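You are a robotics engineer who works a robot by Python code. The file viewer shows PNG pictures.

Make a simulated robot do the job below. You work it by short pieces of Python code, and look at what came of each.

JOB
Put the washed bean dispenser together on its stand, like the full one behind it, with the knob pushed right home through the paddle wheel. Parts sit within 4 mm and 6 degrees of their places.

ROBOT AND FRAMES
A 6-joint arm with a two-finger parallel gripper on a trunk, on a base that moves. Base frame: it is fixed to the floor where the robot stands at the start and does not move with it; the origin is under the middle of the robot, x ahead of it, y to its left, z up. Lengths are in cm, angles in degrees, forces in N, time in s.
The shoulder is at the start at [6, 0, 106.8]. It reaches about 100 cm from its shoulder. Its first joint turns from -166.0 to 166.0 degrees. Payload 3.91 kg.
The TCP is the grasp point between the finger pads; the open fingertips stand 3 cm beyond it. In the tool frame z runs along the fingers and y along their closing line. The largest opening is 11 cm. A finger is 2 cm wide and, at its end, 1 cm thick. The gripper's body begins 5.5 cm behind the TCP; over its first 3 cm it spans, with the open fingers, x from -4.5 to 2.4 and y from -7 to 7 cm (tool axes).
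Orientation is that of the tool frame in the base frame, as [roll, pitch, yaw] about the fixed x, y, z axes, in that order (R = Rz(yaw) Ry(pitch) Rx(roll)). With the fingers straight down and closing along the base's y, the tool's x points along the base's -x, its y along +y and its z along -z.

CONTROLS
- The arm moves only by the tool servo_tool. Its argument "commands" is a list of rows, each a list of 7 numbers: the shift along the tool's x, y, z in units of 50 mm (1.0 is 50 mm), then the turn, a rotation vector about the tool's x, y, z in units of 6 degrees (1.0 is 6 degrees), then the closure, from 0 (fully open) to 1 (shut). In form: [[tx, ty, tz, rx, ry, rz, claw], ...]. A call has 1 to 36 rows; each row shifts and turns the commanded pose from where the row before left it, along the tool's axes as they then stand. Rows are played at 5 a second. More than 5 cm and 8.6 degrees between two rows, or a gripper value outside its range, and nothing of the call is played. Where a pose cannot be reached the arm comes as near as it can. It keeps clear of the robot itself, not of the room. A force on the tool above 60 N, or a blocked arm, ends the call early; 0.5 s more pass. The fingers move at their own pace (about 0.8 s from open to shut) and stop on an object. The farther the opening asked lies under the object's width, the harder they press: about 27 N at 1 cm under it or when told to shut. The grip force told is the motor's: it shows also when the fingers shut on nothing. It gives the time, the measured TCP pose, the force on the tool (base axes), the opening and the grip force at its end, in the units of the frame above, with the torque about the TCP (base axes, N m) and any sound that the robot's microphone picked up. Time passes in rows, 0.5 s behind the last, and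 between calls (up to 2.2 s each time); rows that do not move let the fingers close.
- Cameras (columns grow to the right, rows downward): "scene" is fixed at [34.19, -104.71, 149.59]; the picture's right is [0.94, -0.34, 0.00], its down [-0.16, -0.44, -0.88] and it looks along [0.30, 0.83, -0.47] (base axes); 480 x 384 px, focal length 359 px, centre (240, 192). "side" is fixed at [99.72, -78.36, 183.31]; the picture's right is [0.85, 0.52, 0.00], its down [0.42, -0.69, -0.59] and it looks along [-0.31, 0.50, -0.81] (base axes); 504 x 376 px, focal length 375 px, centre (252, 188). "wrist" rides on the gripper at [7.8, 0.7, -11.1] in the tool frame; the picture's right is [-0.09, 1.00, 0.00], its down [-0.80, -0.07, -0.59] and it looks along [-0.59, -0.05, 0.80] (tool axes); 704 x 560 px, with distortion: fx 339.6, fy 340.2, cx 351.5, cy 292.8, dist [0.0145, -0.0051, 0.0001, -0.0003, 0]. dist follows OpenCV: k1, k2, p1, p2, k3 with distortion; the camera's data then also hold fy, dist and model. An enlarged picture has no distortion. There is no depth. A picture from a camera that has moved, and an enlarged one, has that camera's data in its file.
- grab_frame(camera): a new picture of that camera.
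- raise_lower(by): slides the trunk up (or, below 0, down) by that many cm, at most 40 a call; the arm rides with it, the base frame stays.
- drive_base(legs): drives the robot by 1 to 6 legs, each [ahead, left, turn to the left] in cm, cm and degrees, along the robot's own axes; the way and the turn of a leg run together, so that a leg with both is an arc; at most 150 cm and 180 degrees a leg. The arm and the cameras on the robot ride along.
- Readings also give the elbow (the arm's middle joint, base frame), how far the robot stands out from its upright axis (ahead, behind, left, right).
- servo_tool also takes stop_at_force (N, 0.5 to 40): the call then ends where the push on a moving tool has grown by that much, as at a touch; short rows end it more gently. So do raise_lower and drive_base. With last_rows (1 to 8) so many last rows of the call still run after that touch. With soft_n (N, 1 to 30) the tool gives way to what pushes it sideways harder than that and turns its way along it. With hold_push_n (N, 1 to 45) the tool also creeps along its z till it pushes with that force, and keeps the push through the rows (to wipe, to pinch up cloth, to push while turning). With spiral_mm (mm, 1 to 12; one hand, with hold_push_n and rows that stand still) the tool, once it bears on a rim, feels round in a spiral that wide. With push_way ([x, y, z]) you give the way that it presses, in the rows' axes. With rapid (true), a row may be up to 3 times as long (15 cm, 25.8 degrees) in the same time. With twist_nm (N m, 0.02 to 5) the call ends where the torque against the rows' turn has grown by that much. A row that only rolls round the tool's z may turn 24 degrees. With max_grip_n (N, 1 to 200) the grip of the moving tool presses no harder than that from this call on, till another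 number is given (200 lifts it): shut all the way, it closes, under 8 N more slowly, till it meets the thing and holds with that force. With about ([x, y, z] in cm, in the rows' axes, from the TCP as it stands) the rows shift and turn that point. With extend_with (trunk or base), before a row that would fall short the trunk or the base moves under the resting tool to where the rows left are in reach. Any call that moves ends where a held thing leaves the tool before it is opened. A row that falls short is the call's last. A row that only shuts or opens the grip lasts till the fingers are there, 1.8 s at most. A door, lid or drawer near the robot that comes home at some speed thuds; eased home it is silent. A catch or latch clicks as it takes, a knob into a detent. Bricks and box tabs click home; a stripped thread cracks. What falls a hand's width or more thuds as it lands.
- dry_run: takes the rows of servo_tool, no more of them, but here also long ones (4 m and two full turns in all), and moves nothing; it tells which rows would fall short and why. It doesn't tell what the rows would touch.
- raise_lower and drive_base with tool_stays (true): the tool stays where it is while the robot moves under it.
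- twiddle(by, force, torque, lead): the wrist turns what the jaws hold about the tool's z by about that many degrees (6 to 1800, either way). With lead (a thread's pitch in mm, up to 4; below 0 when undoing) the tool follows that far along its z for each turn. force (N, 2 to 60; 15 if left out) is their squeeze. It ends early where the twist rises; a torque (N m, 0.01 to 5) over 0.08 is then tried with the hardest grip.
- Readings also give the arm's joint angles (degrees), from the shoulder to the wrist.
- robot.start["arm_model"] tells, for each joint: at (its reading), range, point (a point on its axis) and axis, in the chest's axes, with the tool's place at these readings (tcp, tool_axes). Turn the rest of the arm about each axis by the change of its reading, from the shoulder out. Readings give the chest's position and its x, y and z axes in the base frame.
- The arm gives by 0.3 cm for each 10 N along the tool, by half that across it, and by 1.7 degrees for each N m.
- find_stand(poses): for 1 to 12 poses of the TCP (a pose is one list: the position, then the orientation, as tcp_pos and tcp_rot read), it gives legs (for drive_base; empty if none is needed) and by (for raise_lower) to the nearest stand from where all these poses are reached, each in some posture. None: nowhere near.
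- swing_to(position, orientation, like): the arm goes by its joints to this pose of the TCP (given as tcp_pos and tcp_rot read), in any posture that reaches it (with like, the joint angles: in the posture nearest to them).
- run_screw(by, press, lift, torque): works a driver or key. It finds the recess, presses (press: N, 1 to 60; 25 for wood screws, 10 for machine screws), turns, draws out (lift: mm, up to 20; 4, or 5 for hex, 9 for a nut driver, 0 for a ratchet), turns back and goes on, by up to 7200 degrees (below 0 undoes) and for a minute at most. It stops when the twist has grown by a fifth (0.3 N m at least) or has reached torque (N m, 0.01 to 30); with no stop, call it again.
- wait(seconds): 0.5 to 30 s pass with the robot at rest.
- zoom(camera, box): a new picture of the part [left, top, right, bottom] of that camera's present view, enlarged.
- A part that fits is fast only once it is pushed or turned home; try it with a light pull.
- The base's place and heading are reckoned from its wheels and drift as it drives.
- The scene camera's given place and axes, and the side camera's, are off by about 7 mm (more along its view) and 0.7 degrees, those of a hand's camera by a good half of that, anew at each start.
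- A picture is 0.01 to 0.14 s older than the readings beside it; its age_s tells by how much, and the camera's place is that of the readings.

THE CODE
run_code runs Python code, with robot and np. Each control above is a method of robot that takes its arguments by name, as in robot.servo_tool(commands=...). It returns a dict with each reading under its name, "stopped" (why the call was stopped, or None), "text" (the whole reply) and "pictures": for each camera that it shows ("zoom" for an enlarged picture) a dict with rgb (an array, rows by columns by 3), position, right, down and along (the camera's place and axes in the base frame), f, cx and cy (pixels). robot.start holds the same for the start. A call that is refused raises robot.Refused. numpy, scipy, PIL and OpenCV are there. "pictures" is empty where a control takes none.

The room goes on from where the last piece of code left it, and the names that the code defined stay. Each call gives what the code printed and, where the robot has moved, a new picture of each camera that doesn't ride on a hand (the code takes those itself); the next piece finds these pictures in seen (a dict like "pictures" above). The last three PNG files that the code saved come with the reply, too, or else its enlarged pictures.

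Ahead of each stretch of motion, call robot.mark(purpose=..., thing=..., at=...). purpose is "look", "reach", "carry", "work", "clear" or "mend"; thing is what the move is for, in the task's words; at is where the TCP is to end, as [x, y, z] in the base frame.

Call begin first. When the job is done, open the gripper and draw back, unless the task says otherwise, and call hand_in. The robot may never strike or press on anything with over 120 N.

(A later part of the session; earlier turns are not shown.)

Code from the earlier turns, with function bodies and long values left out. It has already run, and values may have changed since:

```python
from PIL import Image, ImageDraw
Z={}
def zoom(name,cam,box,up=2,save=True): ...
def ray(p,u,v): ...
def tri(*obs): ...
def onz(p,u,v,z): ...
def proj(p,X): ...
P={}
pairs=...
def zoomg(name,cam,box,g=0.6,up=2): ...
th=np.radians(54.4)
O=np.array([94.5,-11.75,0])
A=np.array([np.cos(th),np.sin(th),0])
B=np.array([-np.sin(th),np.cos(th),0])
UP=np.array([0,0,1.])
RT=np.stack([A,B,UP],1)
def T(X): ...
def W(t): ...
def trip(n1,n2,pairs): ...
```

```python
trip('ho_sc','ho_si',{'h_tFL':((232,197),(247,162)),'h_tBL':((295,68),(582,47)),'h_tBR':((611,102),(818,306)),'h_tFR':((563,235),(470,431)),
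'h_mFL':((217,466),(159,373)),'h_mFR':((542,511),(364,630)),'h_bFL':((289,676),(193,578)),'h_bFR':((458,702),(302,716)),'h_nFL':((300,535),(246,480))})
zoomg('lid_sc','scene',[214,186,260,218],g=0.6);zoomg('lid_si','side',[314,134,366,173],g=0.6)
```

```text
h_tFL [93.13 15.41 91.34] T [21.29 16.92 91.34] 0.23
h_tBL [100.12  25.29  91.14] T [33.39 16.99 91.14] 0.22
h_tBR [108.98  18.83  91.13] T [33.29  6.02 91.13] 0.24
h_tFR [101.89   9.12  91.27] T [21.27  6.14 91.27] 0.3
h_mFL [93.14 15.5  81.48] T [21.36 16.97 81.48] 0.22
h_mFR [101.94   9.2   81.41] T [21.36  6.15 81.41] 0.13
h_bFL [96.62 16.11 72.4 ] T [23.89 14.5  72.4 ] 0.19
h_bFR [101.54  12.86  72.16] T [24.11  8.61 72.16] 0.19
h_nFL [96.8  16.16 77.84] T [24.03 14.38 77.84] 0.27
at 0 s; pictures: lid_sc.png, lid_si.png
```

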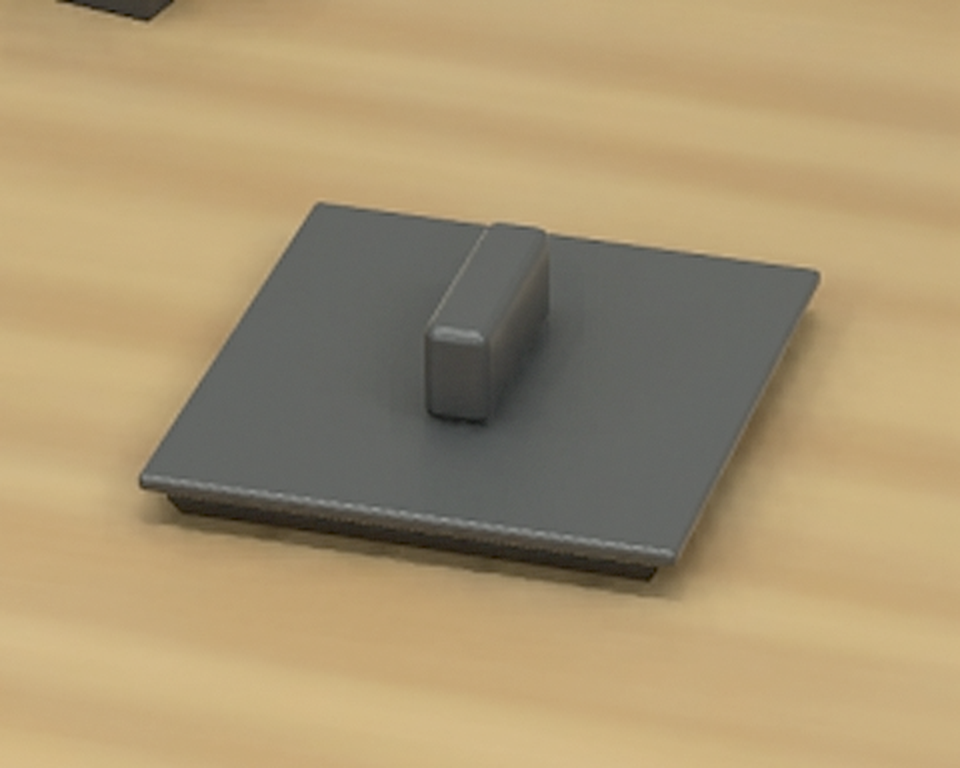

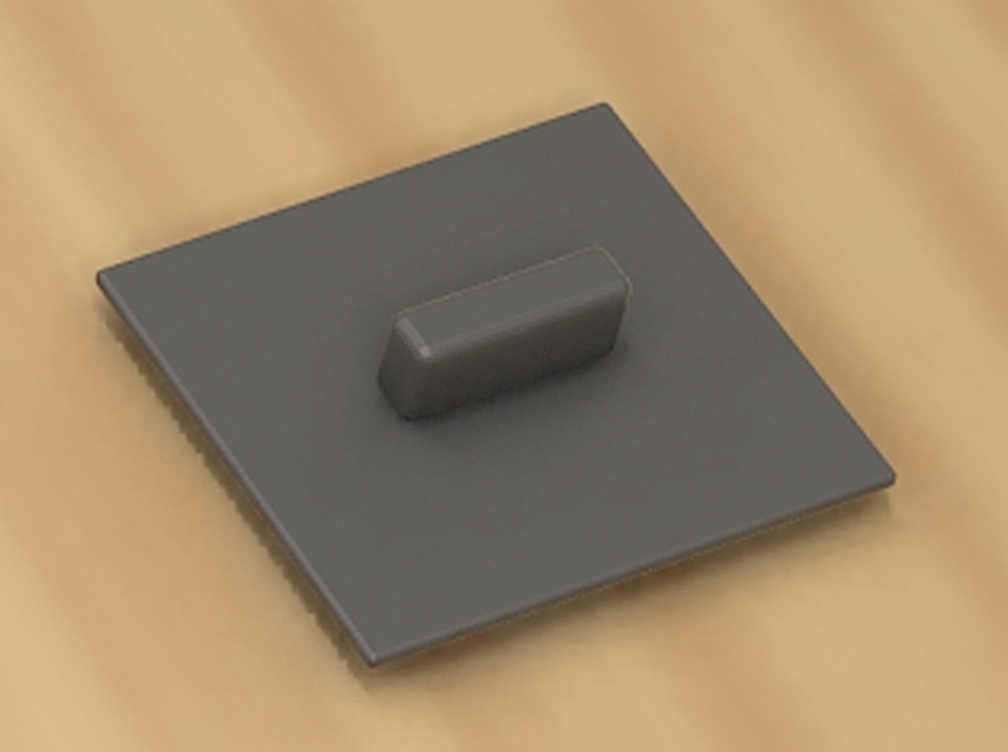

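```python
zoomg('tr_sc','scene',[198,162,238,194],g=0.6);zoomg('tr_si','side',[340,95,386,129],g=0.6);zoomg('fu_si','side',[430,175,504,250],g=0.7)
```

```text
at 0 s; pictures: tr_sc.png, tr_si.png, fu_si.png
```

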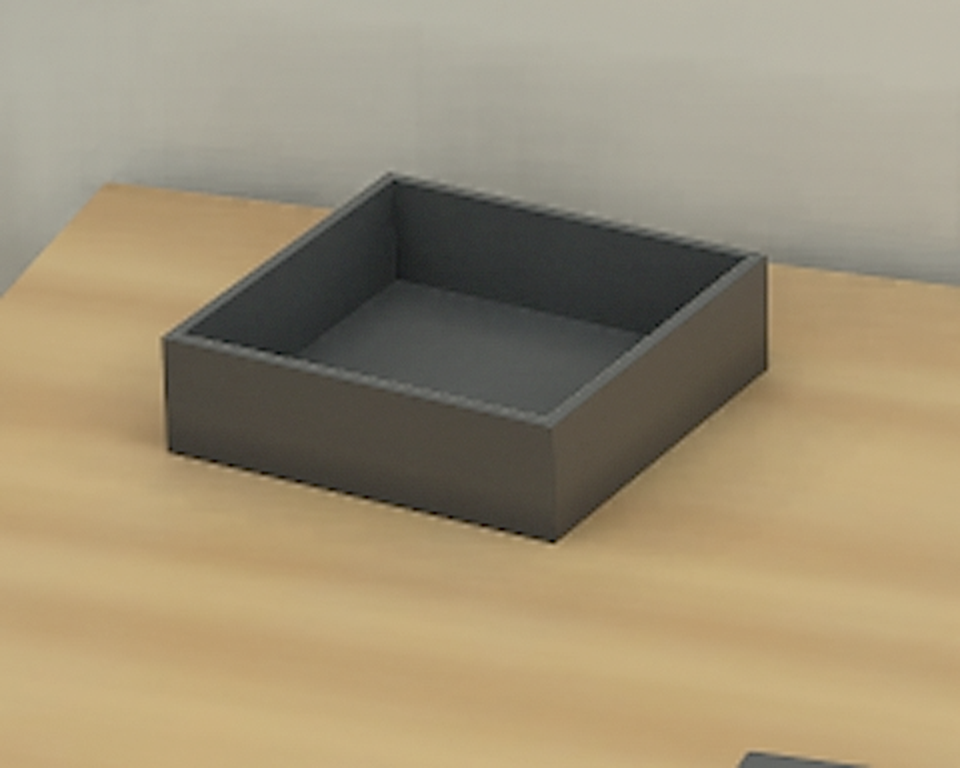

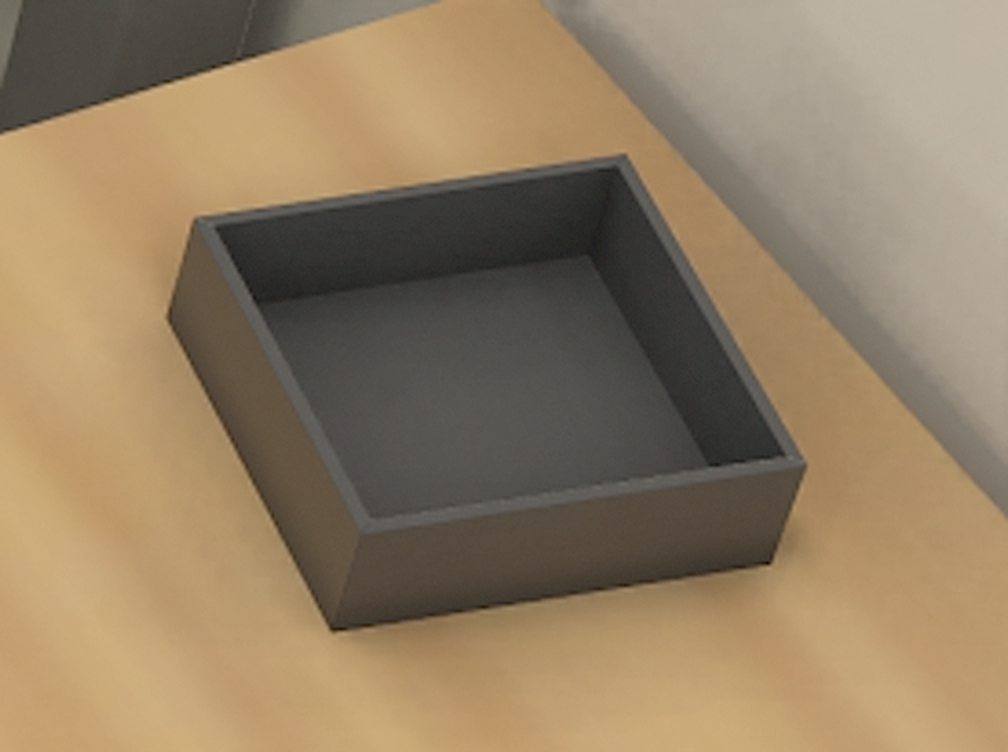

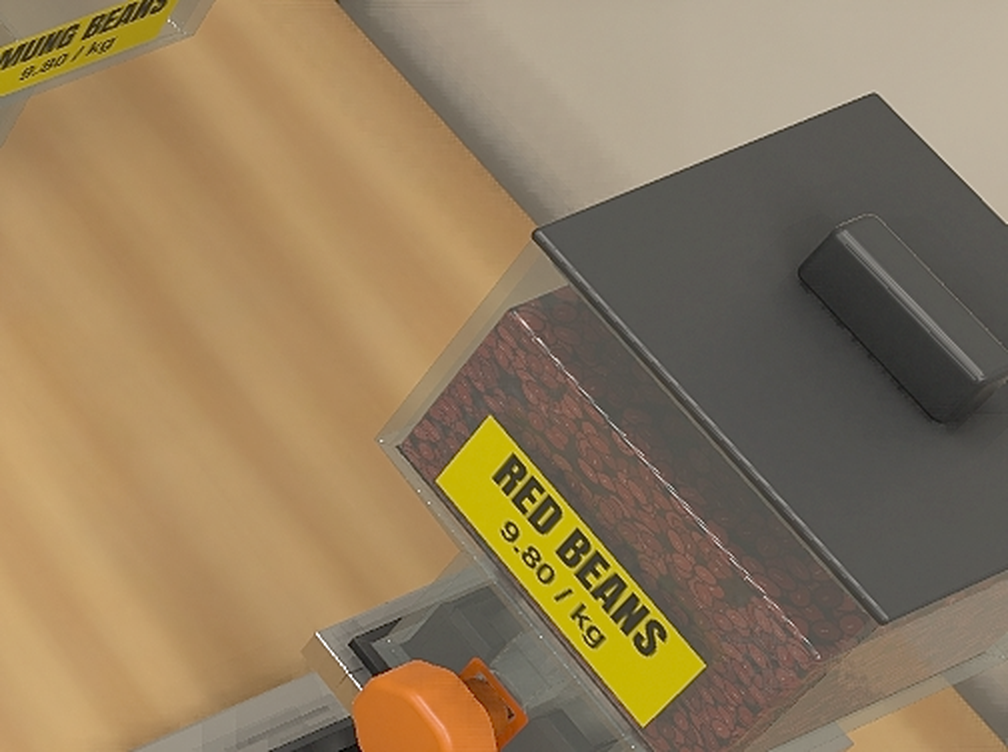

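```python
trip('lid_sc','lid_si',{'l_FL':((140,477),(97,274)),'l_BL':((319,202),(606,101)),'l_BR':((821,272),(896,476)),'l_FR':((676,553),(372,660)),'l_hF':((458,330),(414,334)),'l_hB':((520,226),(614,266)),'l_hFRb':((489,420),(408,420))})
trip('tr_sc','tr_si',{'t_FL':((163,337),(196,217)),'t_BL':((390,172),(626,154)),'t_BR':((767,256),(806,463)),'t_FR':((552,427),(362,532)),'t_FRb':((555,543),(332,631)),'t_FLb':((168,452),(167,317))})
trip('full_sc','full_si',{'f_topFL':((237,507),(217,234)),'f_topFR':((668,556),(514,608)),'f_flFR':((636,527),(524,561)),'f_flFL':((271,482),(264,245)),'f_knob':((476,463),(337,390)),'f_labBR':((747,140),(687,369)),'f_labBL':((343,96),(388,15)),'f_neckFR':((615,513),(527,535)),'f_neckFL':((297,476),(294,250))})
trip('full_sc2','full_si',{'f_trFL':((288,473),(18,463)),'f_trBR':((624,361),(622,665)),'f_scrBR':((665,397),(731,729)),'f_stopR':((644,412),(628,732))})
Z['sc']=robot.start['pictures']['scene'];Z['si']=robot.start['pictures']['side']
trip('sc','si',{'tabFL':((137,242),(227,135)),'tab2':((116,217),(220,106)),'tab2b':((188,151),(360,66))})
print(T(onz('sc',458,200,72.4)),T(onz('sc',479,305,72.4)),T(onz('si',350,375,72.4)),T(onz('sc',203,169,72.4)))
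print('robot',T([0,0,0]),'tcp',T(robot.start['tcp_pos']))
Image.fromarray(Z['sc']['rgb']).resize((1440,1152),Image.LANCZOS).save('a.png');Image.fromarray(Z['si']['rgb']).resize((1512,1128),Image.LANCZOS).save('b.png');Image.fromarray(robot.start['pictures']['wrist']['rgb']).save('c.png')
```

```text
l_FL [70.46 20.2  73.32] T [11.98 38.15 73.32] 0.23
l_BL [77.44 30.01 73.37] T [24.02 38.18 73.37] 0.21
l_BR [86.42 23.51 73.37] T [23.96 27.09 73.37] 0.2
l_FR [79.46 13.66 73.45] T [11.9  27.02 73.45] 0.19
l_hF [77.13 19.98 75.57] T [15.69 32.6  75.57] 0.2
l_hB [79.8  23.76 75.54] T [20.31 32.63 75.54] 0.21
l_hFRb [77.59 19.5  73.68] T [15.56 31.94 73.68] 0.17
t_FL [71.06 48.3  74.66] T [35.18 54.02 74.66] 0.25
t_BL [77.56 54.37 74.69] T [43.9  52.27 74.69] 0.26
t_BR [83.67 47.84 74.69] T [42.15 43.49 74.69] 0.23
t_FR [77.18 41.66 74.72] T [33.35 45.17 74.72] 0.23
t_FRb [77.19 41.67 72.15] T [33.36 45.17 72.15] 0.23
t_FLb [71.03 48.26 72.1 ] T [35.13 54.01 72.1 ] 0.25
f_topFL [118.08  -5.34  85.78] T [ 18.94 -15.44  85.78] 0.18
f_topFR [125.22 -10.66  85.95] T [ 18.77 -24.35  85.95] 0.2
f_flFR [125.07  -9.74  86.22] T [ 19.43 -23.69  86.22] 0.2
f_flFL [118.85  -5.43  86.28] T [ 19.32 -16.12  86.28] 0.22
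f_knob [120.49  -9.61  88.53] T [ 16.87 -19.89  88.53] 0.17
f_labBR [124.   -11.63  96.38] T [ 17.27 -23.92  96.38] 0.16
f_labBL [117.54  -7.    96.39] T [ 17.28 -15.97  96.39] 0.17
f_neckFR [124.96  -9.19  86.3 ] T [ 19.81 -23.28  86.3 ] 0.21
f_neckFL [119.42  -5.41  86.39] T [ 19.66 -16.57  86.39] 0.12
f_trFL [117.79  -5.71  75.75] T [ 18.47 -15.42  75.75] 0.23
f_trBR [130.2   -3.7   75.72] T [ 27.32 -24.35  75.72] 0.2
f_scrBR [133.31  -2.24  73.14] T [ 30.33 -26.02  73.14] 0.18
f_stopR [131.15  -3.94  73.97] T [ 27.69 -25.25  73.97] 0.27
tabFL [34.96  8.32 71.98] T [-18.34  60.1   71.98] 0.14
tab2 [29.25 12.81 81.31] T [-18.01  67.35  81.31] 0.04
tab2b [67.24 66.35 81.39] T [47.63 67.63 81.39] 0.19
[ 47.51 -59.28  72.4 ] [-19.   -50.29  72.4 ] [-19.69 -36.33  72.4 ] [47.6  60.02 72.4 ]
robot [-45.46  83.68   0.  ] tcp [-70.27  43.84 105.6 ]
at 0 s; pictures: a.png, b.png, c.png
```

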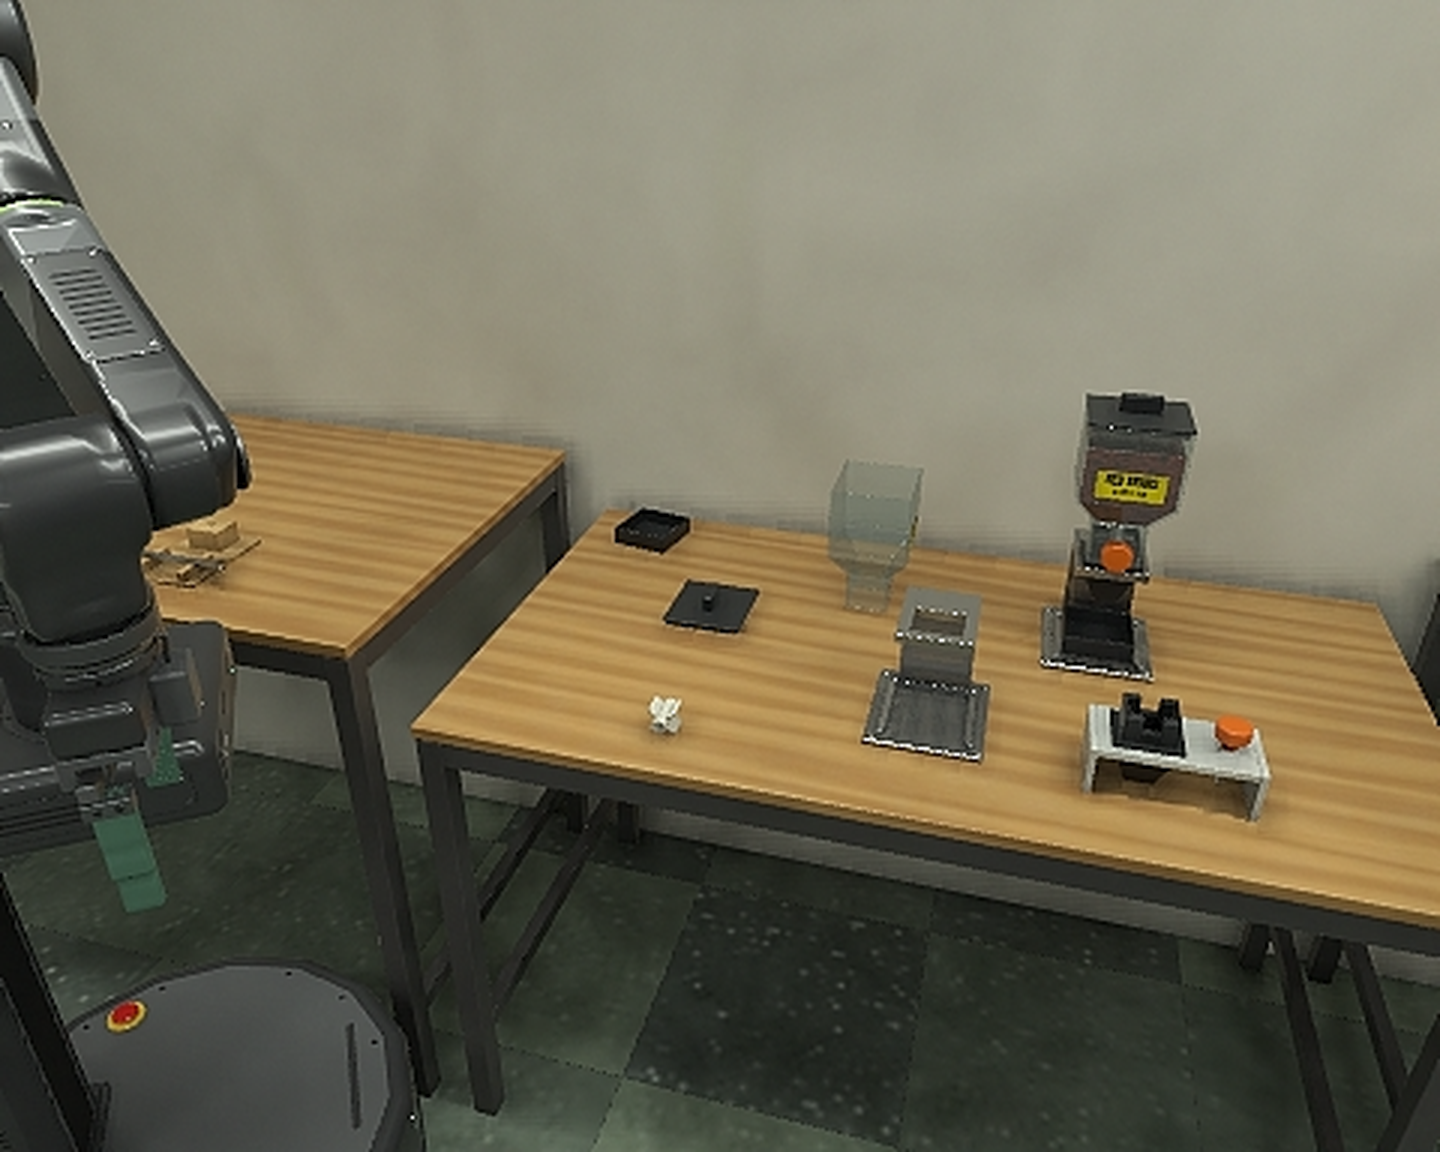

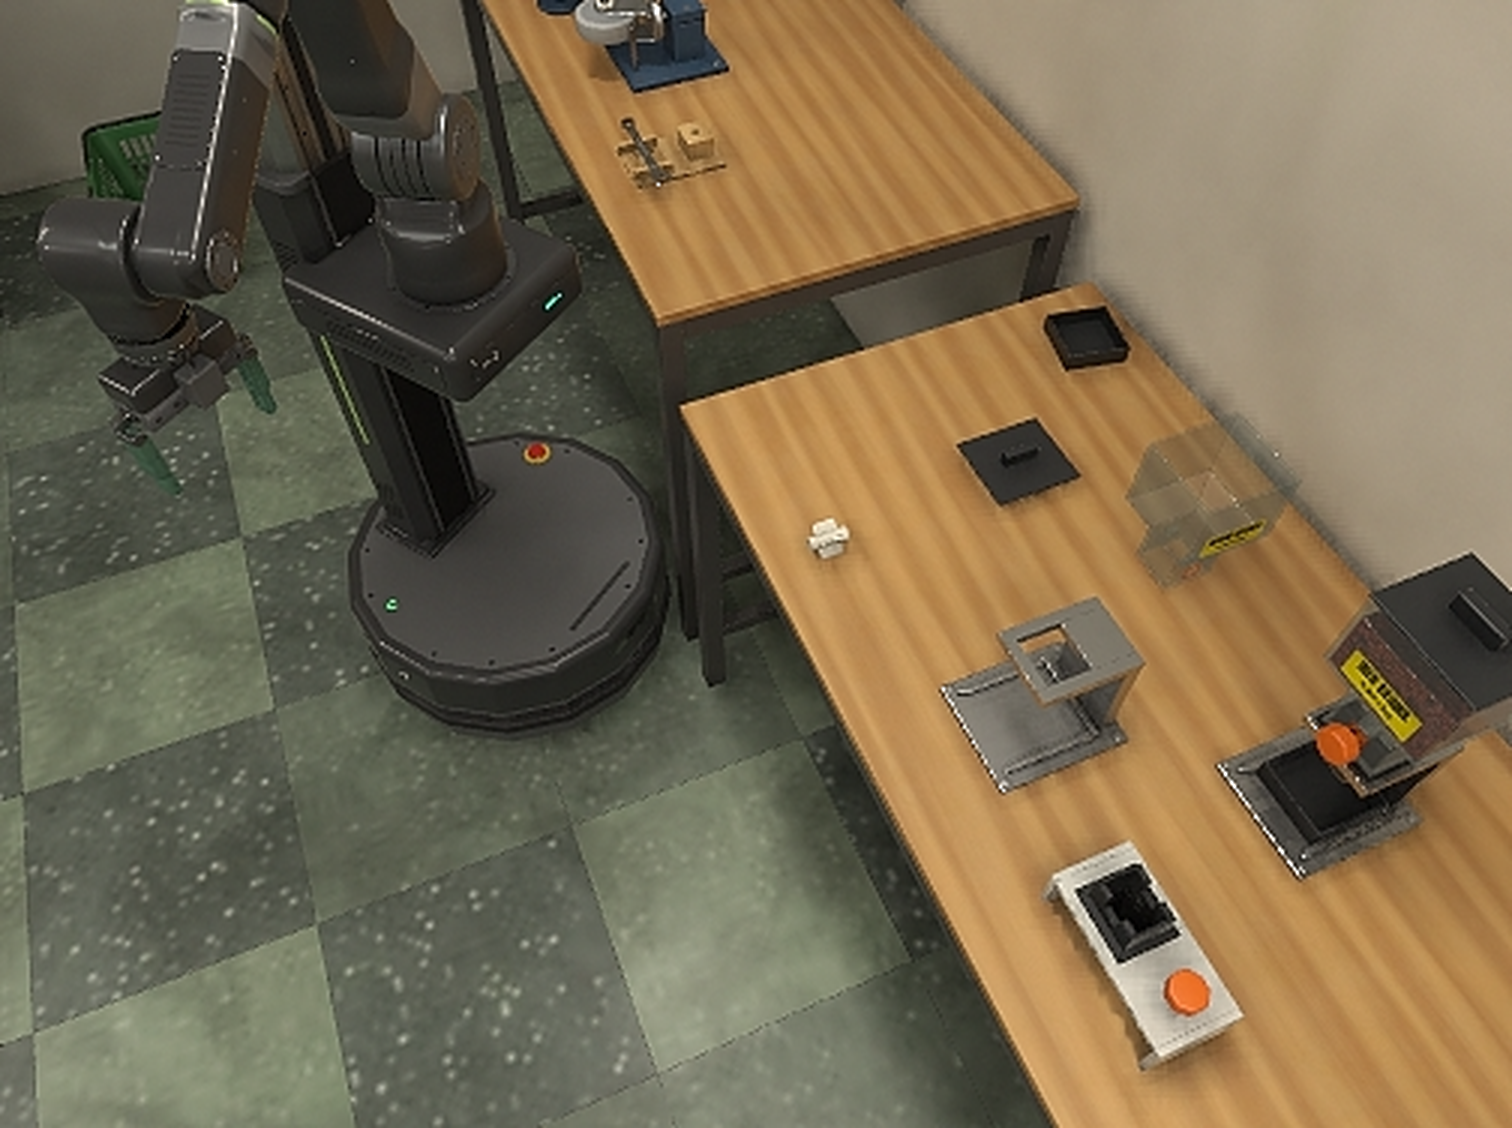

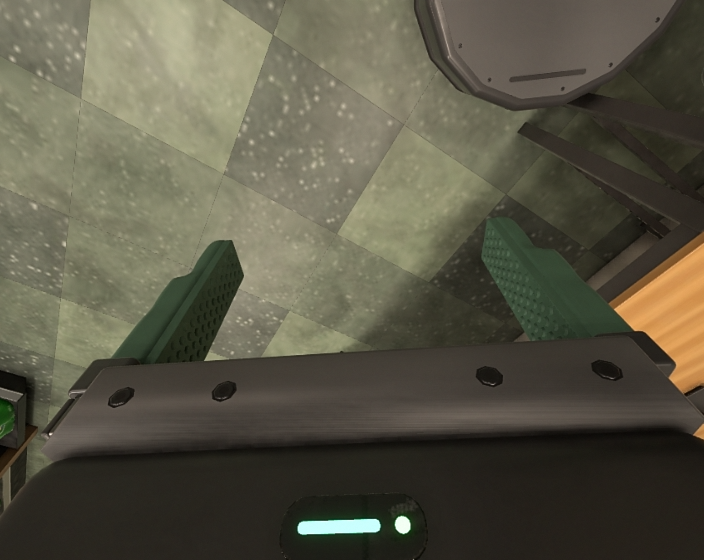

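```python
vs=[(470,192),(614,238),(704,388),(685,520),(555,572),(425,518),(337,375),(352,245)]
Q=np.array([T(onz('kn_si',u,v,81.25)) for u,v in vs]);c=Q.mean(0);print(c)
for q in Q: print(np.degrees(np.arctan2(*(q-c)[[1,0]])).round(1),np.linalg.norm(q-c).round(2))
zoomg('kn_sc','scene',[394,234,434,272],g=0.7);zoomg('kn_sc2','scene',[397,253,417,269],g=0.6)
zoomg('fu_kn','side',[436,236,464,258],g=0.7)
```

```text
[ -5.2  -32.44  81.25]
68.9 1.81
24.1 1.86
-25.5 1.82
-67.8 1.88
-114.5 1.81
-155.6 1.77
155.4 1.76
113.0 1.87
at 0 s; pictures: kn_sc.png, kn_sc2.png, fu_kn.png
```

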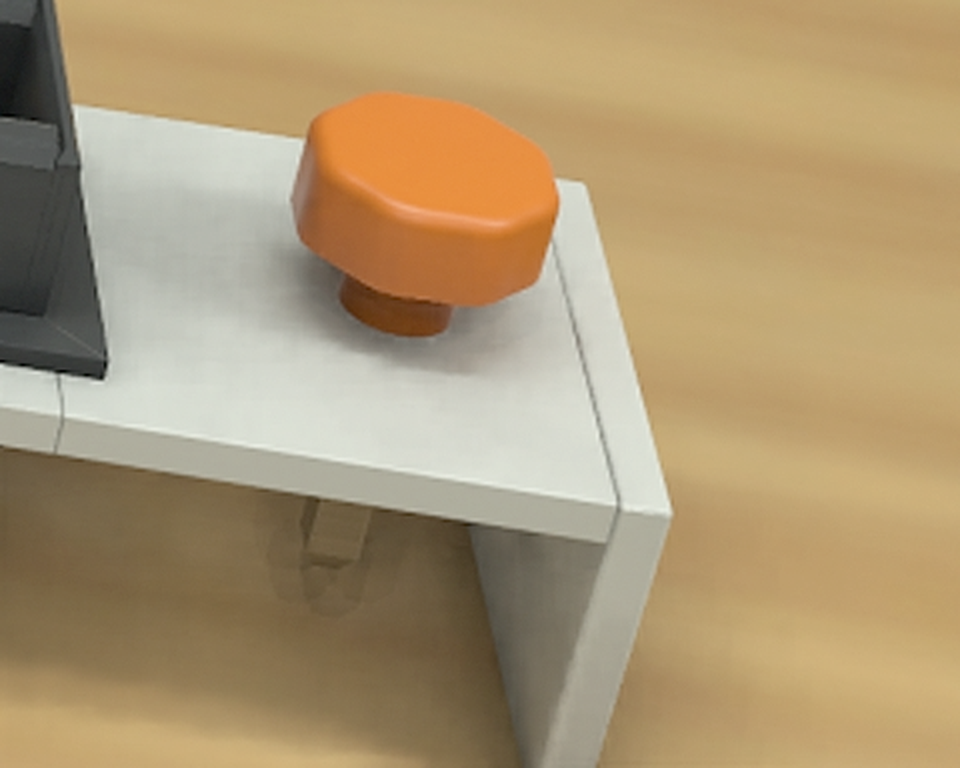

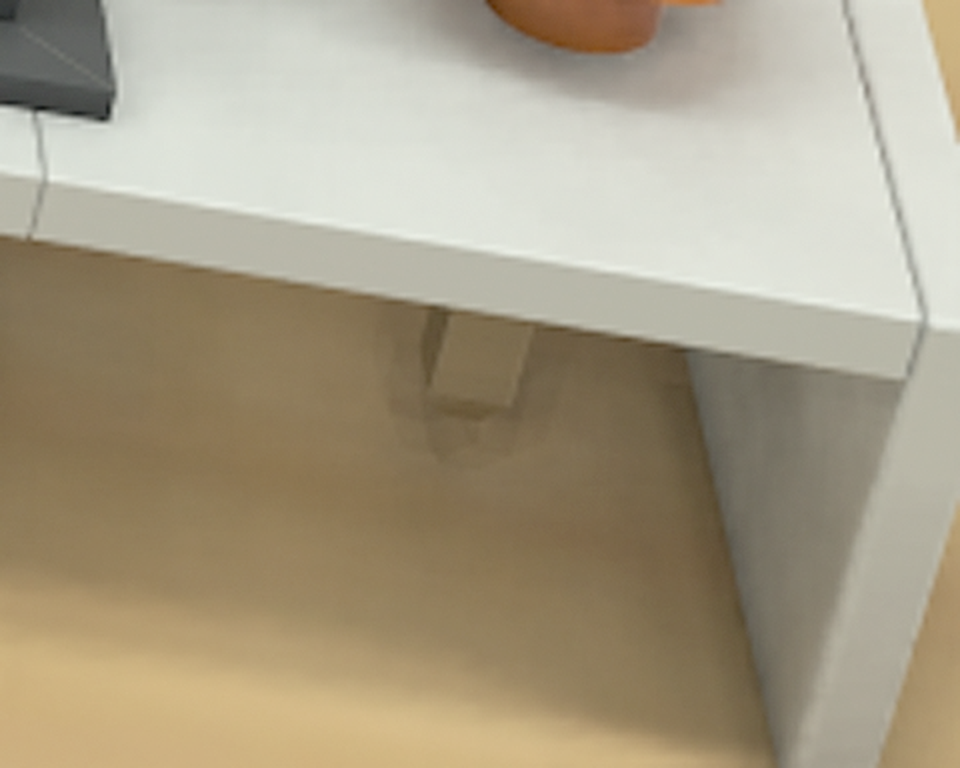

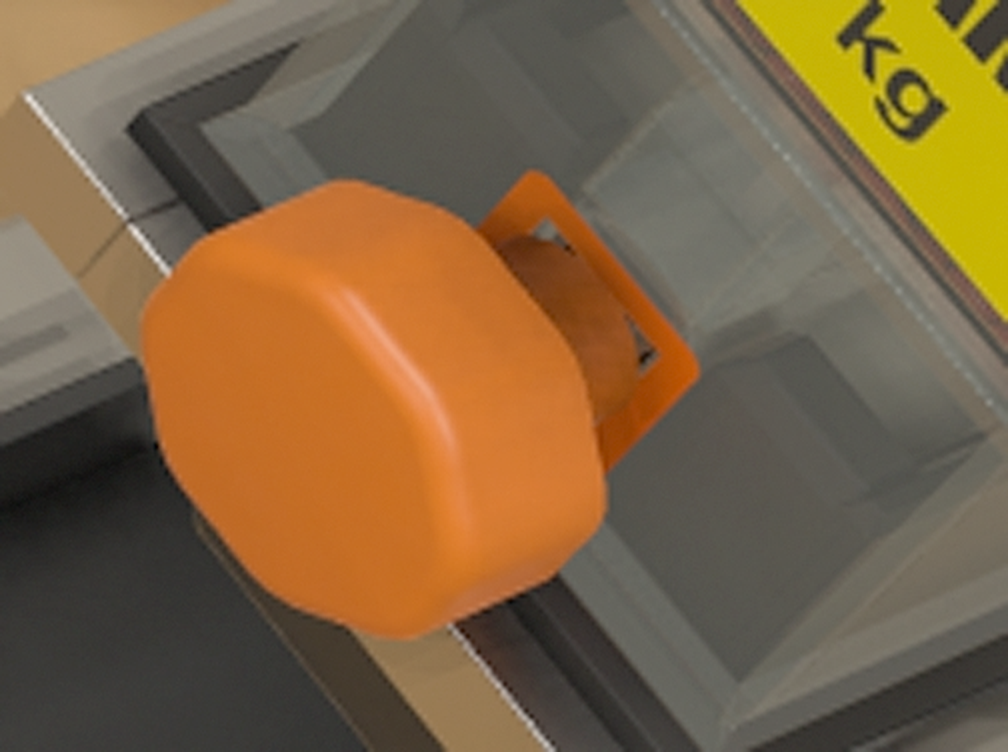

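```python
from scipy.spatial.transform import Rotation as Ro
def pose(r): return np.array(r['tcp_pos'],float),Ro.from_euler('xyz',r['tcp_rot'],degrees=True).as_matrix()
def mark_pts(name,pts,out=None,col=(255,0,0)):
    im=Image.open(name+'.png').convert('RGB');d=ImageDraw.Draw(im)
    for X in pts:
        u,v=proj(name,X);d.ellipse([u-2,v-2,u+2,v+2],outline=col)
    im.save((out or name)+'.png')
p0,R0=pose(robot.start)
zoomg('g_sc','scene',[0,190,150,310],g=0.6);zoomg('g_si','side',[5,75,125,170],g=0.6)
pts=[p0+R0@np.array(x) for x in [(7.8,.7,-11.1),(0,0,0),(1,5.5,3),(-1,5.5,3),(1,-5.5,3),(-1,-5.5,3),(1,6.5,3),(-1,6.5,3),(1,-6.5,3),(-1,-6.5,3),(-4.5,7,-5.5),(2.4,7,-5.5),(-4.5,-7,-5.5),(2.4,-7,-5.5)]]
mark_pts('g_sc',pts);mark_pts('g_si',pts)
for uv in [(276,597),(594,650),(320,421),(616,470)]: print(T(onz('st_sc',*uv,73.75)))
for uv in [(209,380),(369,641)]: print(T(onz('st_si',*uv,73.75)))
```

```text
[-4.75  4.78 73.75]
[-4.82 -4.51 73.75]
[ 5.    4.8  73.75]
[ 4.78 -4.4  73.75]
[-4.92  4.53 73.75]
[-4.92 -4.72 73.75]
at 0 s; pictures: g_sc.png, g_si.png
```

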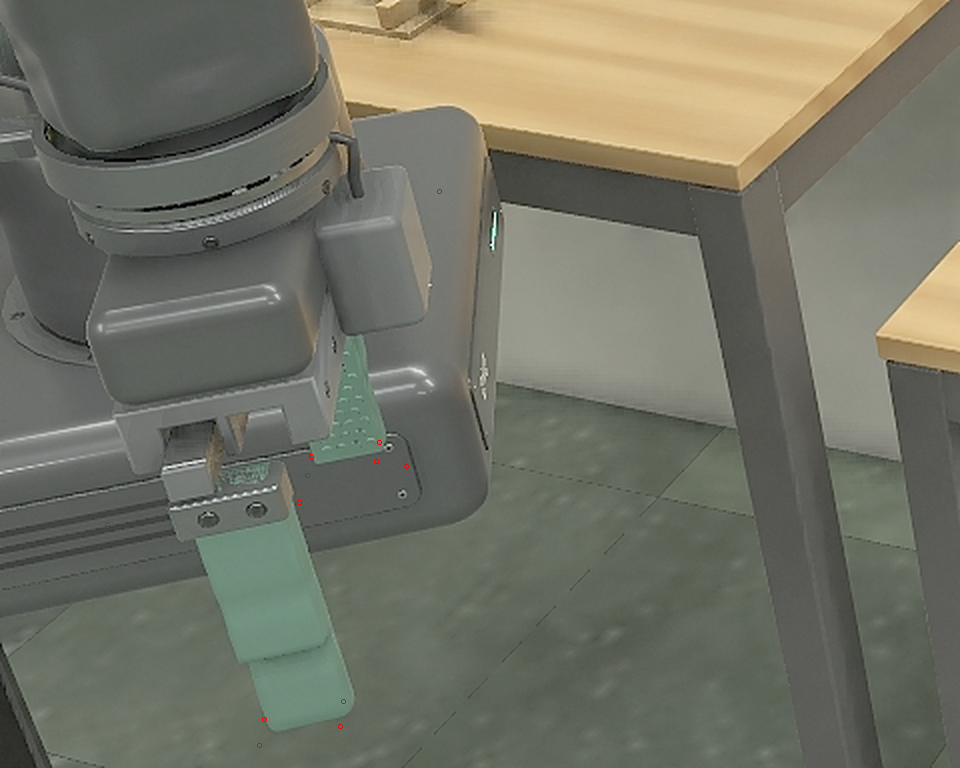

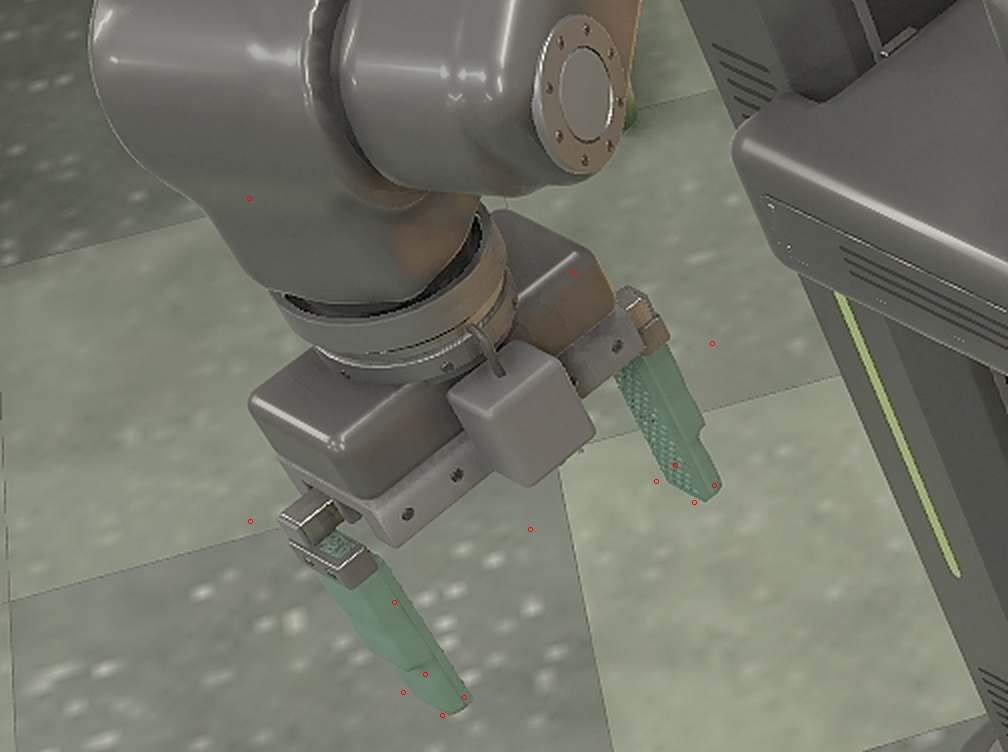

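```python
from scipy.optimize import least_squares
AM=robot.start['arm_model'];JI=[0,1,3,4,5,6]
q_at=np.array(AM['at'])[JI];JP=np.array(AM['point'])[JI];JA=np.array(AM['axis'])[JI];JA/=np.linalg.norm(JA,axis=1)[:,None];JR=np.array(AM['range'])[JI]
Rt0=Ro.from_matrix(np.array(AM['tool_axes']).T).as_matrix()
def fk(q):
    R=np.eye(3);t=np.zeros(3);pts=[]
    for i in range(6):
        pts.append(R@JP[i]+t)
        Ri=Ro.from_rotvec(JA[i]*np.radians(q[i]-q_at[i])).as_matrix();ti=JP[i]-Ri@JP[i]
        t=R@ti+t;R=R@Ri
    return R@np.array(AM['tcp'])+t,R@Rt0,pts
def ik(p,R,q0):
    def f(q):
        a,b,_=fk(q);return np.r_[a-p,20*Ro.from_matrix(b@R.T).as_rotvec()]
    s=least_squares(f,np.clip(q0,JR[:,0]+.01,JR[:,1]-.01),bounds=(JR[:,0],JR[:,1]));return s.x,np.linalg.norm(s.fun)
def Rz(d): return Ro.from_euler('z',d,degrees=True).as_matrix()
def Ry(d): return Ro.from_euler('y',d,degrees=True).as_matrix()
def Rx(d): return Ro.from_euler('x',d,degrees=True).as_matrix()
RD=np.diag([-1.,1,-1])
def ori(psi=0,tilt=0,side=0): return Rz(psi)@Rx(side)@Ry(-tilt)@RD   # in table axes
print(ori(0,90),ori(0,0,-45))
keys=[('ready',(-5,25,105),ori(0,20)),('trayup',(32,50,88),ori(-11.4,50)),('tray',(34.9,49.5,76),ori(-11.4,50)),('traymid',(-5,25,90),ori(0,50)),('trayfront',(-13,0,77),ori(0,50)),('trayin',(-3.8,0,76.7),ori(0,50)),
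('chute',(-5,-23.85,82.5),ori()),('chuteup',(0,0,98),ori()),('chutein',(0,0,90),ori()),('wheel',(-10.4,33,76.8),ori(0,0,-45)),('wheelin',(0,0,92),ori()),
('hop',(21.3,11.5,90),ori(90)),('hopup',(15,8,112),ori(45)),('hopin',(0,5.9,104),ori()),('lid',(18,32.6,77),ori()),('lidin',(0,0,110),ori(90)),('mid',(-10,-10,108),ori(30)),('knob',(-5.2,-32.4,82.5),ori()),('knobup',(-10,-28,92),ori(0,20)),('knobmid',(-15,-12,91),ori(0,65)),('knobpre',(-16,0,88.3),ori(0,90)),('knobin',(-7,0,88.3),ori(0,90))]
def test(sa,sb,hd,zc=106.72):
    Rc=Rz(hd);c=np.array([sa,sb,zc]);q=np.array([0,26.7,91.3,0,62,0.])
    for n,p,R in keys:
        q,e=ik(Rc.T@(np.array(p)-c),Rc.T@R,q);pts=fk(q)[2]
        print('%-9s'%n,q.round(0),round(e,2),'elbow',(Rc@pts[2]+c).round(0),'wrist',(Rc@pts[4]+c).round(0))
test(-56,22,0)
```

```text
[[-0.  0.  1.]
 [ 0.  1.  0.]
 [-1.  0. -0.]] [[-1.    0.    0.  ]
 [ 0.    0.71 -0.71]
 [ 0.   -0.71 -0.71]]
ready     [-14.  21. 105.  -8.  35.  20.] 0.0 elbow [-40.  25. 149.] wrist [-12.  25. 124.]
trayup    [-27.  81.  38. -61.  33.  84.] 0.0 elbow [-13.  41. 118.] wrist [ 17.  53. 101.]
tray      [-26. 100.  16. -56.  34.  77.] 0.0 elbow [-11.  41. 105.] wrist [20. 53. 89.]
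traymid   [  -2.   47.  124. -164.   40.  169.] 3.4 elbow [-22.  23. 140.] wrist [-20.  29. 104.]
trayfront [  30.   65.  118. -164.   41.  147.] 12.37 elbow [-18.   4. 129.] wrist [-19.  12.  94.]
trayin    [  27.   65.  105. -164.   30.  147.] 10.58 elbow [-17.   6. 129.] wrist [-12.  10.  93.]
chute     [  55.   66.   66. -164.  -46.  114.] 4.16 elbow [-29.  -8. 129.] wrist [ -9. -25. 102.]
chuteup   [  35.   43.   84. -164.  -52.  135.] 4.46 elbow [-29.   8. 142.] wrist [ -4.  -3. 118.]
chutein   [  34.   50.   86. -164.  -42.  134.] 3.84 elbow [-25.   5. 138.] wrist [ -3.  -2. 110.]
wheel     [-38.  70.  96. -43.  55.  76.] 0.0 elbow [-20.  46. 126.] wrist [-10.  47.  91.]
wheelin   [ 17.  49.  79.   0.  52. -17.] 0.0 elbow [-22.  14. 139.] wrist [ -0.  -0. 113.]
hop       [  3.  70.  37.   0.  73. -93.] 0.0 elbow [-11.  20. 126.] wrist [ 21.  11. 111.]
hopup     [  7.  51.  39.   0.  90. -52.] 0.0 elbow [-20.  19. 138.] wrist [ 15.   8. 133.]
hopin     [ 11.  37.  78.   0.  65. -11.] 0.0 elbow [-29.  18. 144.] wrist [ -0.   6. 125.]
lid       [-14.  77.  45.   0.  57.  14.] 0.0 elbow [-10.  32. 121.] wrist [18. 33. 98.]
lidin     [  17.   35.   70.    0.   75. -107.] 0.0 elbow [-30.  16. 145.] wrist [  0.  -0. 131.]
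mid       [ 32.  33.  78.   0.  70. -62.] 0.0 elbow [-34.  12. 146.] wrist [-10. -10. 129.]
knob      [ 45.  74.  41.   0.  64. -45.] 0.0 elbow [-22.  -6. 123.] wrist [ -5. -32. 103.]
knobup    [ 51.  55.  65.  21.  49. -63.] 0.0 elbow [-30.  -3. 136.] wrist [-17. -28. 111.]
knobmid   [  66.   53.   99.   99.   57. -149.] 0.0 elbow [-37.  -6. 137.] wrist [-34. -12. 100.]
knobpre   [  65.   70.  108.  111.   87. -172.] 3.23 elbow [-34. -13. 126.] wrist [-36.  -3.  90.]
knobin    [  52.   71.  104.  126.   86. -172.] 1.45 elbow [-26.  -9. 126.] wrist [-27.  -1.  89.]
at 0 s; pictures: none, as the robot has not moved
```

```python
for uv in [(583,248),(457,350),(285,275)]: print(onz('si',uv[0]/3,uv[1]/3,87))
def test2(sa,sb,hd,keys,q,zc=106.72):
    Rc=Rz(hd);c=np.array([sa,sb,zc]);q=np.array(q,float);prev=None
    for n,p,R in keys:
        p=np.array(p,float);mn=999
        if prev is not None:
            rv=Ro.from_matrix(prev[1].T@R).as_rotvec()
            for s in np.linspace(0,1,8)[1:-1]:
                q,e=ik(Rc.T@(prev[0]+(p-prev[0])*s-c),Rc.T@prev[1]@Ro.from_rotvec(rv*s).as_matrix(),q);mn=min(mn,abs(q[4]))
        q,e=ik(Rc.T@(p-c),Rc.T@R,q);pts=fk(q)[2];prev=(p,R)
        print('%-9s'%n,q.round(0),round(e,2),'minJ5',round(mn),'elbow',(Rc@pts[2]+c).round(0),'wrist',(Rc@pts[4]+c).round(0))
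kA=[('chute',(-5,-23.85,82.5),ori()),('chuteup',(0,0,98),ori()),('chutein',(0,0,90),ori()),('wheel',(-10.4,33,76.8),ori(0,0,-45)),('wheelin',(0,0,92),ori()),
('hop',(21.3,11.5,90),ori(90)),('hopup',(15,8,112),ori(45)),('hopin',(0,5.9,104),ori()),('knob',(-5.2,-32.4,82.5),ori()),('knobup',(-10,-28,92),ori(0,20)),('knobmid',(-15,-12,91),ori(0,65)),('knobpre',(-16,0,88.3),ori(0,90)),('knobin',(-7,0,88.3),ori(0,90)),('back',(-16,0,90),ori(0,80)),('mid',(-12,15,100),ori(10,20)),('lid',(18,32.6,77),ori()),('lidin',(0,0,110),ori(-90))]
kB=[('trayup',(30,50,86),ori(-11.4,52)),('tray',(34.9,49.5,76),ori(-11.4,52)),('traymid',(-5,25,82),ori(0,52)),('trayfront',(-13,0,77),ori(0,52)),('trayin',(-3.8,0,76.7),ori(0,52))]
for st in [(-54,30,-30)]:
    print(st);test2(*st,kA,[0,26.7,91.3,0,62,0.]);test2(*st,kB,[-40,90,30,120,-34,-100.])
```

```text
[16.8  13.68 87.  ]
[ 15.19 -10.04  87.  ]
[-13.04 -10.86  87.  ]
(-54, 30, -30)
chute     [ 14.  70.  51.   0.  59. -44.] 0.0 minJ5 999 elbow [-21.   0. 126.] wrist [ -5. -24. 103.]
chuteup   [ -8.  45.  75.   0.  60. -22.] 0.0 minJ5 56 elbow [-24.  17. 141.] wrist [ -0.  -0. 119.]
chutein   [ -8.  52.  78.   0.  51. -22.] 0.0 minJ5 52 elbow [-20.  15. 137.] wrist [ -0.  -0. 111.]
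wheel     [-63.  69. 103. -51.  50.  81.] 0.0 minJ5 29 elbow [-17.  48. 127.] wrist [-10.  47.  91.]
wheelin   [ -8.  50.  77.   0.  53. -22.] 0.0 minJ5 30 elbow [-21.  16. 138.] wrist [ -0.  -0. 113.]
hop       [-23.  70.  38.   0.  72. -97.] 0.0 minJ5 55 elbow [-10.  22. 126.] wrist [ 21.  11. 111.]
hopup     [-19.  51.  39.   0.  90. -56.] 0.0 minJ5 74 elbow [-19.  21. 138.] wrist [ 15.   8. 133.]
hopin     [-13.  37.  77.   0.  66. -17.] 0.0 minJ5 69 elbow [-28.  21. 144.] wrist [ -0.   6. 125.]
knob      [ 19.  79.  31.   0.  70. -49.] 0.0 minJ5 61 elbow [-22.  -4. 120.] wrist [ -5. -32. 103.]
knobup    [ 25.  59.  57.  20.  54. -65.] 0.0 minJ5 55 elbow [-29.  -1. 133.] wrist [-17. -28. 111.]
knobmid   [  39.   54.   93.   93.   58. -143.] 0.0 minJ5 44 elbow [-37.  -3. 136.] wrist [-34. -12. 100.]
knobpre   [  40.   71.  104.  108.   87. -172.] 1.48 minJ5 62 elbow [-35.  -9. 126.] wrist [-36.  -1.  89.]
knobin    [  28.   71.  100.  122.   85. -172.] 0.09 minJ5 86 elbow [-28.  -6. 126.] wrist [-27.  -0.  88.]
back      [  39.   63.  109.  109.   77. -172.] 0.14 minJ5 78 elbow [-36.  -7. 131.] wrist [-36.  -0.  94.]
mid       [-17.  20. 112.  16.  29. -36.] 0.0 minJ5 23 elbow [-39.  25. 149.] wrist [-19.  14. 119.]
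lid       [-40.  75.  50.   0.  54.  10.] 0.0 minJ5 27 elbow [ -9.  34. 123.] wrist [18. 33. 98.]
lidin     [-8. 37. 67.  0. 76. 68.] 0.0 minJ5 53 elbow [-29.  19. 144.] wrist [ -0.  -0. 131.]
trayup    [ -50.   74.   41.  123.  -29. -107.] 0.0 minJ5 999 elbow [-11.  40. 123.] wrist [14. 53. 99.]
tray      [ -47.   90.   23.  129.  -29. -114.] 0.0 minJ5 29 elbow [ -8.  40. 112.] wrist [19. 53. 89.]
traymid   [-39.  64. 122.   8. -58.   1.] 0.0 minJ5 20 elbow [-13.  33. 130.] wrist [-21.  25.  95.]
trayfront [ 16.  72. 117. -42. -58.  -7.] 0.0 minJ5 61 elbow [-21.  -1. 125.] wrist [-29.  -0.  90.]
trayin    [  6.  71. 107. -37. -50.   2.] 0.0 minJ5 52 elbow [-17.   4. 125.] wrist [-20.  -0.  89.]
at 0 s; pictures: none, as the robot has not moved
```

```python
tgt=W((-53,30.5,0));turn=24.4;t=np.radians(turn)
V=np.array([[np.sin(t)/t,-(1-np.cos(t))/t],[(1-np.cos(t))/t,np.sin(t)/t]]);leg=np.linalg.solve(V,tgt[:2]);print(tgt,leg)
robot.mark(purpose='reach',thing='chute',at=[float(x) for x in W((-5.06,-23.85,82.5))])
r=robot.drive_base(legs=[[float(leg[0]),float(leg[1]),turn]]);print(r['text']);last=r
```

```text
[ 38.85 -37.09   0.  ] [ 30.36 -44.8 ]
clock: 3.0
tcp_pos: [73.4, -68.54, 105.6]
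tcp_rot: [179.8, -0.1, -155.3]
wrist_force: [-0.1, 0.4, 0.1]
moment: [0.01, 0.02, 0.01]
width: 11.0
finger_force: 0.1
joint angles: [66.1, 26.6, 0.0, 91.4, 0.0, 62.0, -66.1]
elbow: [55.4, -44.1, 147.52]
trunk travel left (down, up): [-48.3, 5.7]
robot x, y, heading: [39.24, -36.55, 24.9]
stands out: [29.2, 28.0, 28.0, 50.3]
chest position: [39.1, -36.89, 106.74]
chest axes: [[0.9083, 0.4184, -0.0011], [-0.4184, 0.9083, 0.0026], [0.0021, -0.0019, 1.0]]
at 3 s; pictures: scene, side
```

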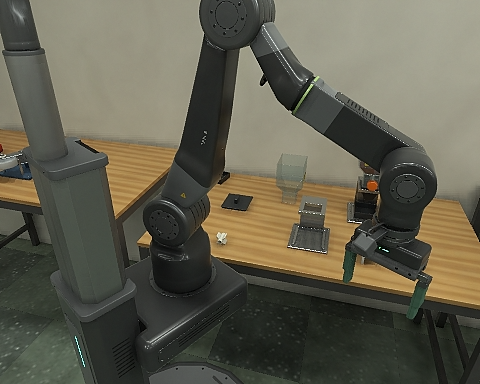

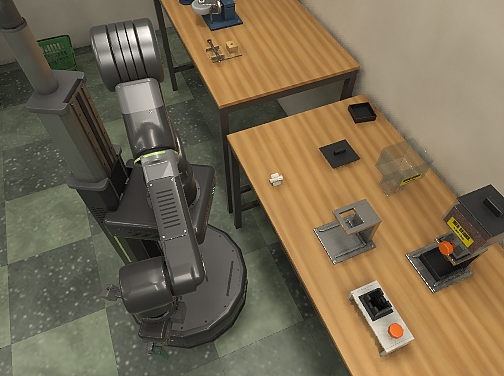

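```python
def wrist(name,up=1,g=1.0):
    r=robot.grab_frame(camera='wrist');p=dict(r['pictures']['wrist']);p['up']=up;Z[name]=p
    im=Image.fromarray((255*(p['rgb']/255.)**g).astype(np.uint8));im.resize((im.width*up,im.height*up),Image.LANCZOS).save(name+'.png');return r
p1,R1=pose(last)
zoomg('g1_sc','scene',[325,205,465,325],g=0.6);zoomg('g1_si','side',[90,265,210,365],g=0.6)
pts=[p1+R1@np.array(x) for x in [(7.8,.7,-11.1),(0,0,0),(1,5.5,3),(-1,5.5,3),(1,-5.5,3),(-1,-5.5,3),(1,6.5,3),(-1,6.5,3),(1,-6.5,3),(-1,-6.5,3)]]
mark_pts('g1_sc',pts);mark_pts('g1_si',pts)
r=wrist('w1');print(r.keys());print({a:b for a,b in Z['w1'].items() if a!='rgb'});print(T(p1))
```

```text
dict_keys(['stopped', 'text', 'taken', 'pictures'])
{'position': array([ 66.12, -71.14, 116.87]), 'right': array([-0.34,  0.94,  0.  ]), 'down': array([0.76, 0.27, 0.59]), 'along': array([ 0.56,  0.2 , -0.8 ]), 'f': 339.6, 'cx': 351.5, 'cy': 292.8, 'fy': 340.2, 'dist': array([ 0.01, -0.01,  0.  , -0.  ,  0.  ]), 'model': 'radial', 'age_s': 0.096, 'up': 1}
[-58.46 -15.9  105.6 ]
at 3 s; pictures: g1_sc.png, g1_si.png, w1.png
```

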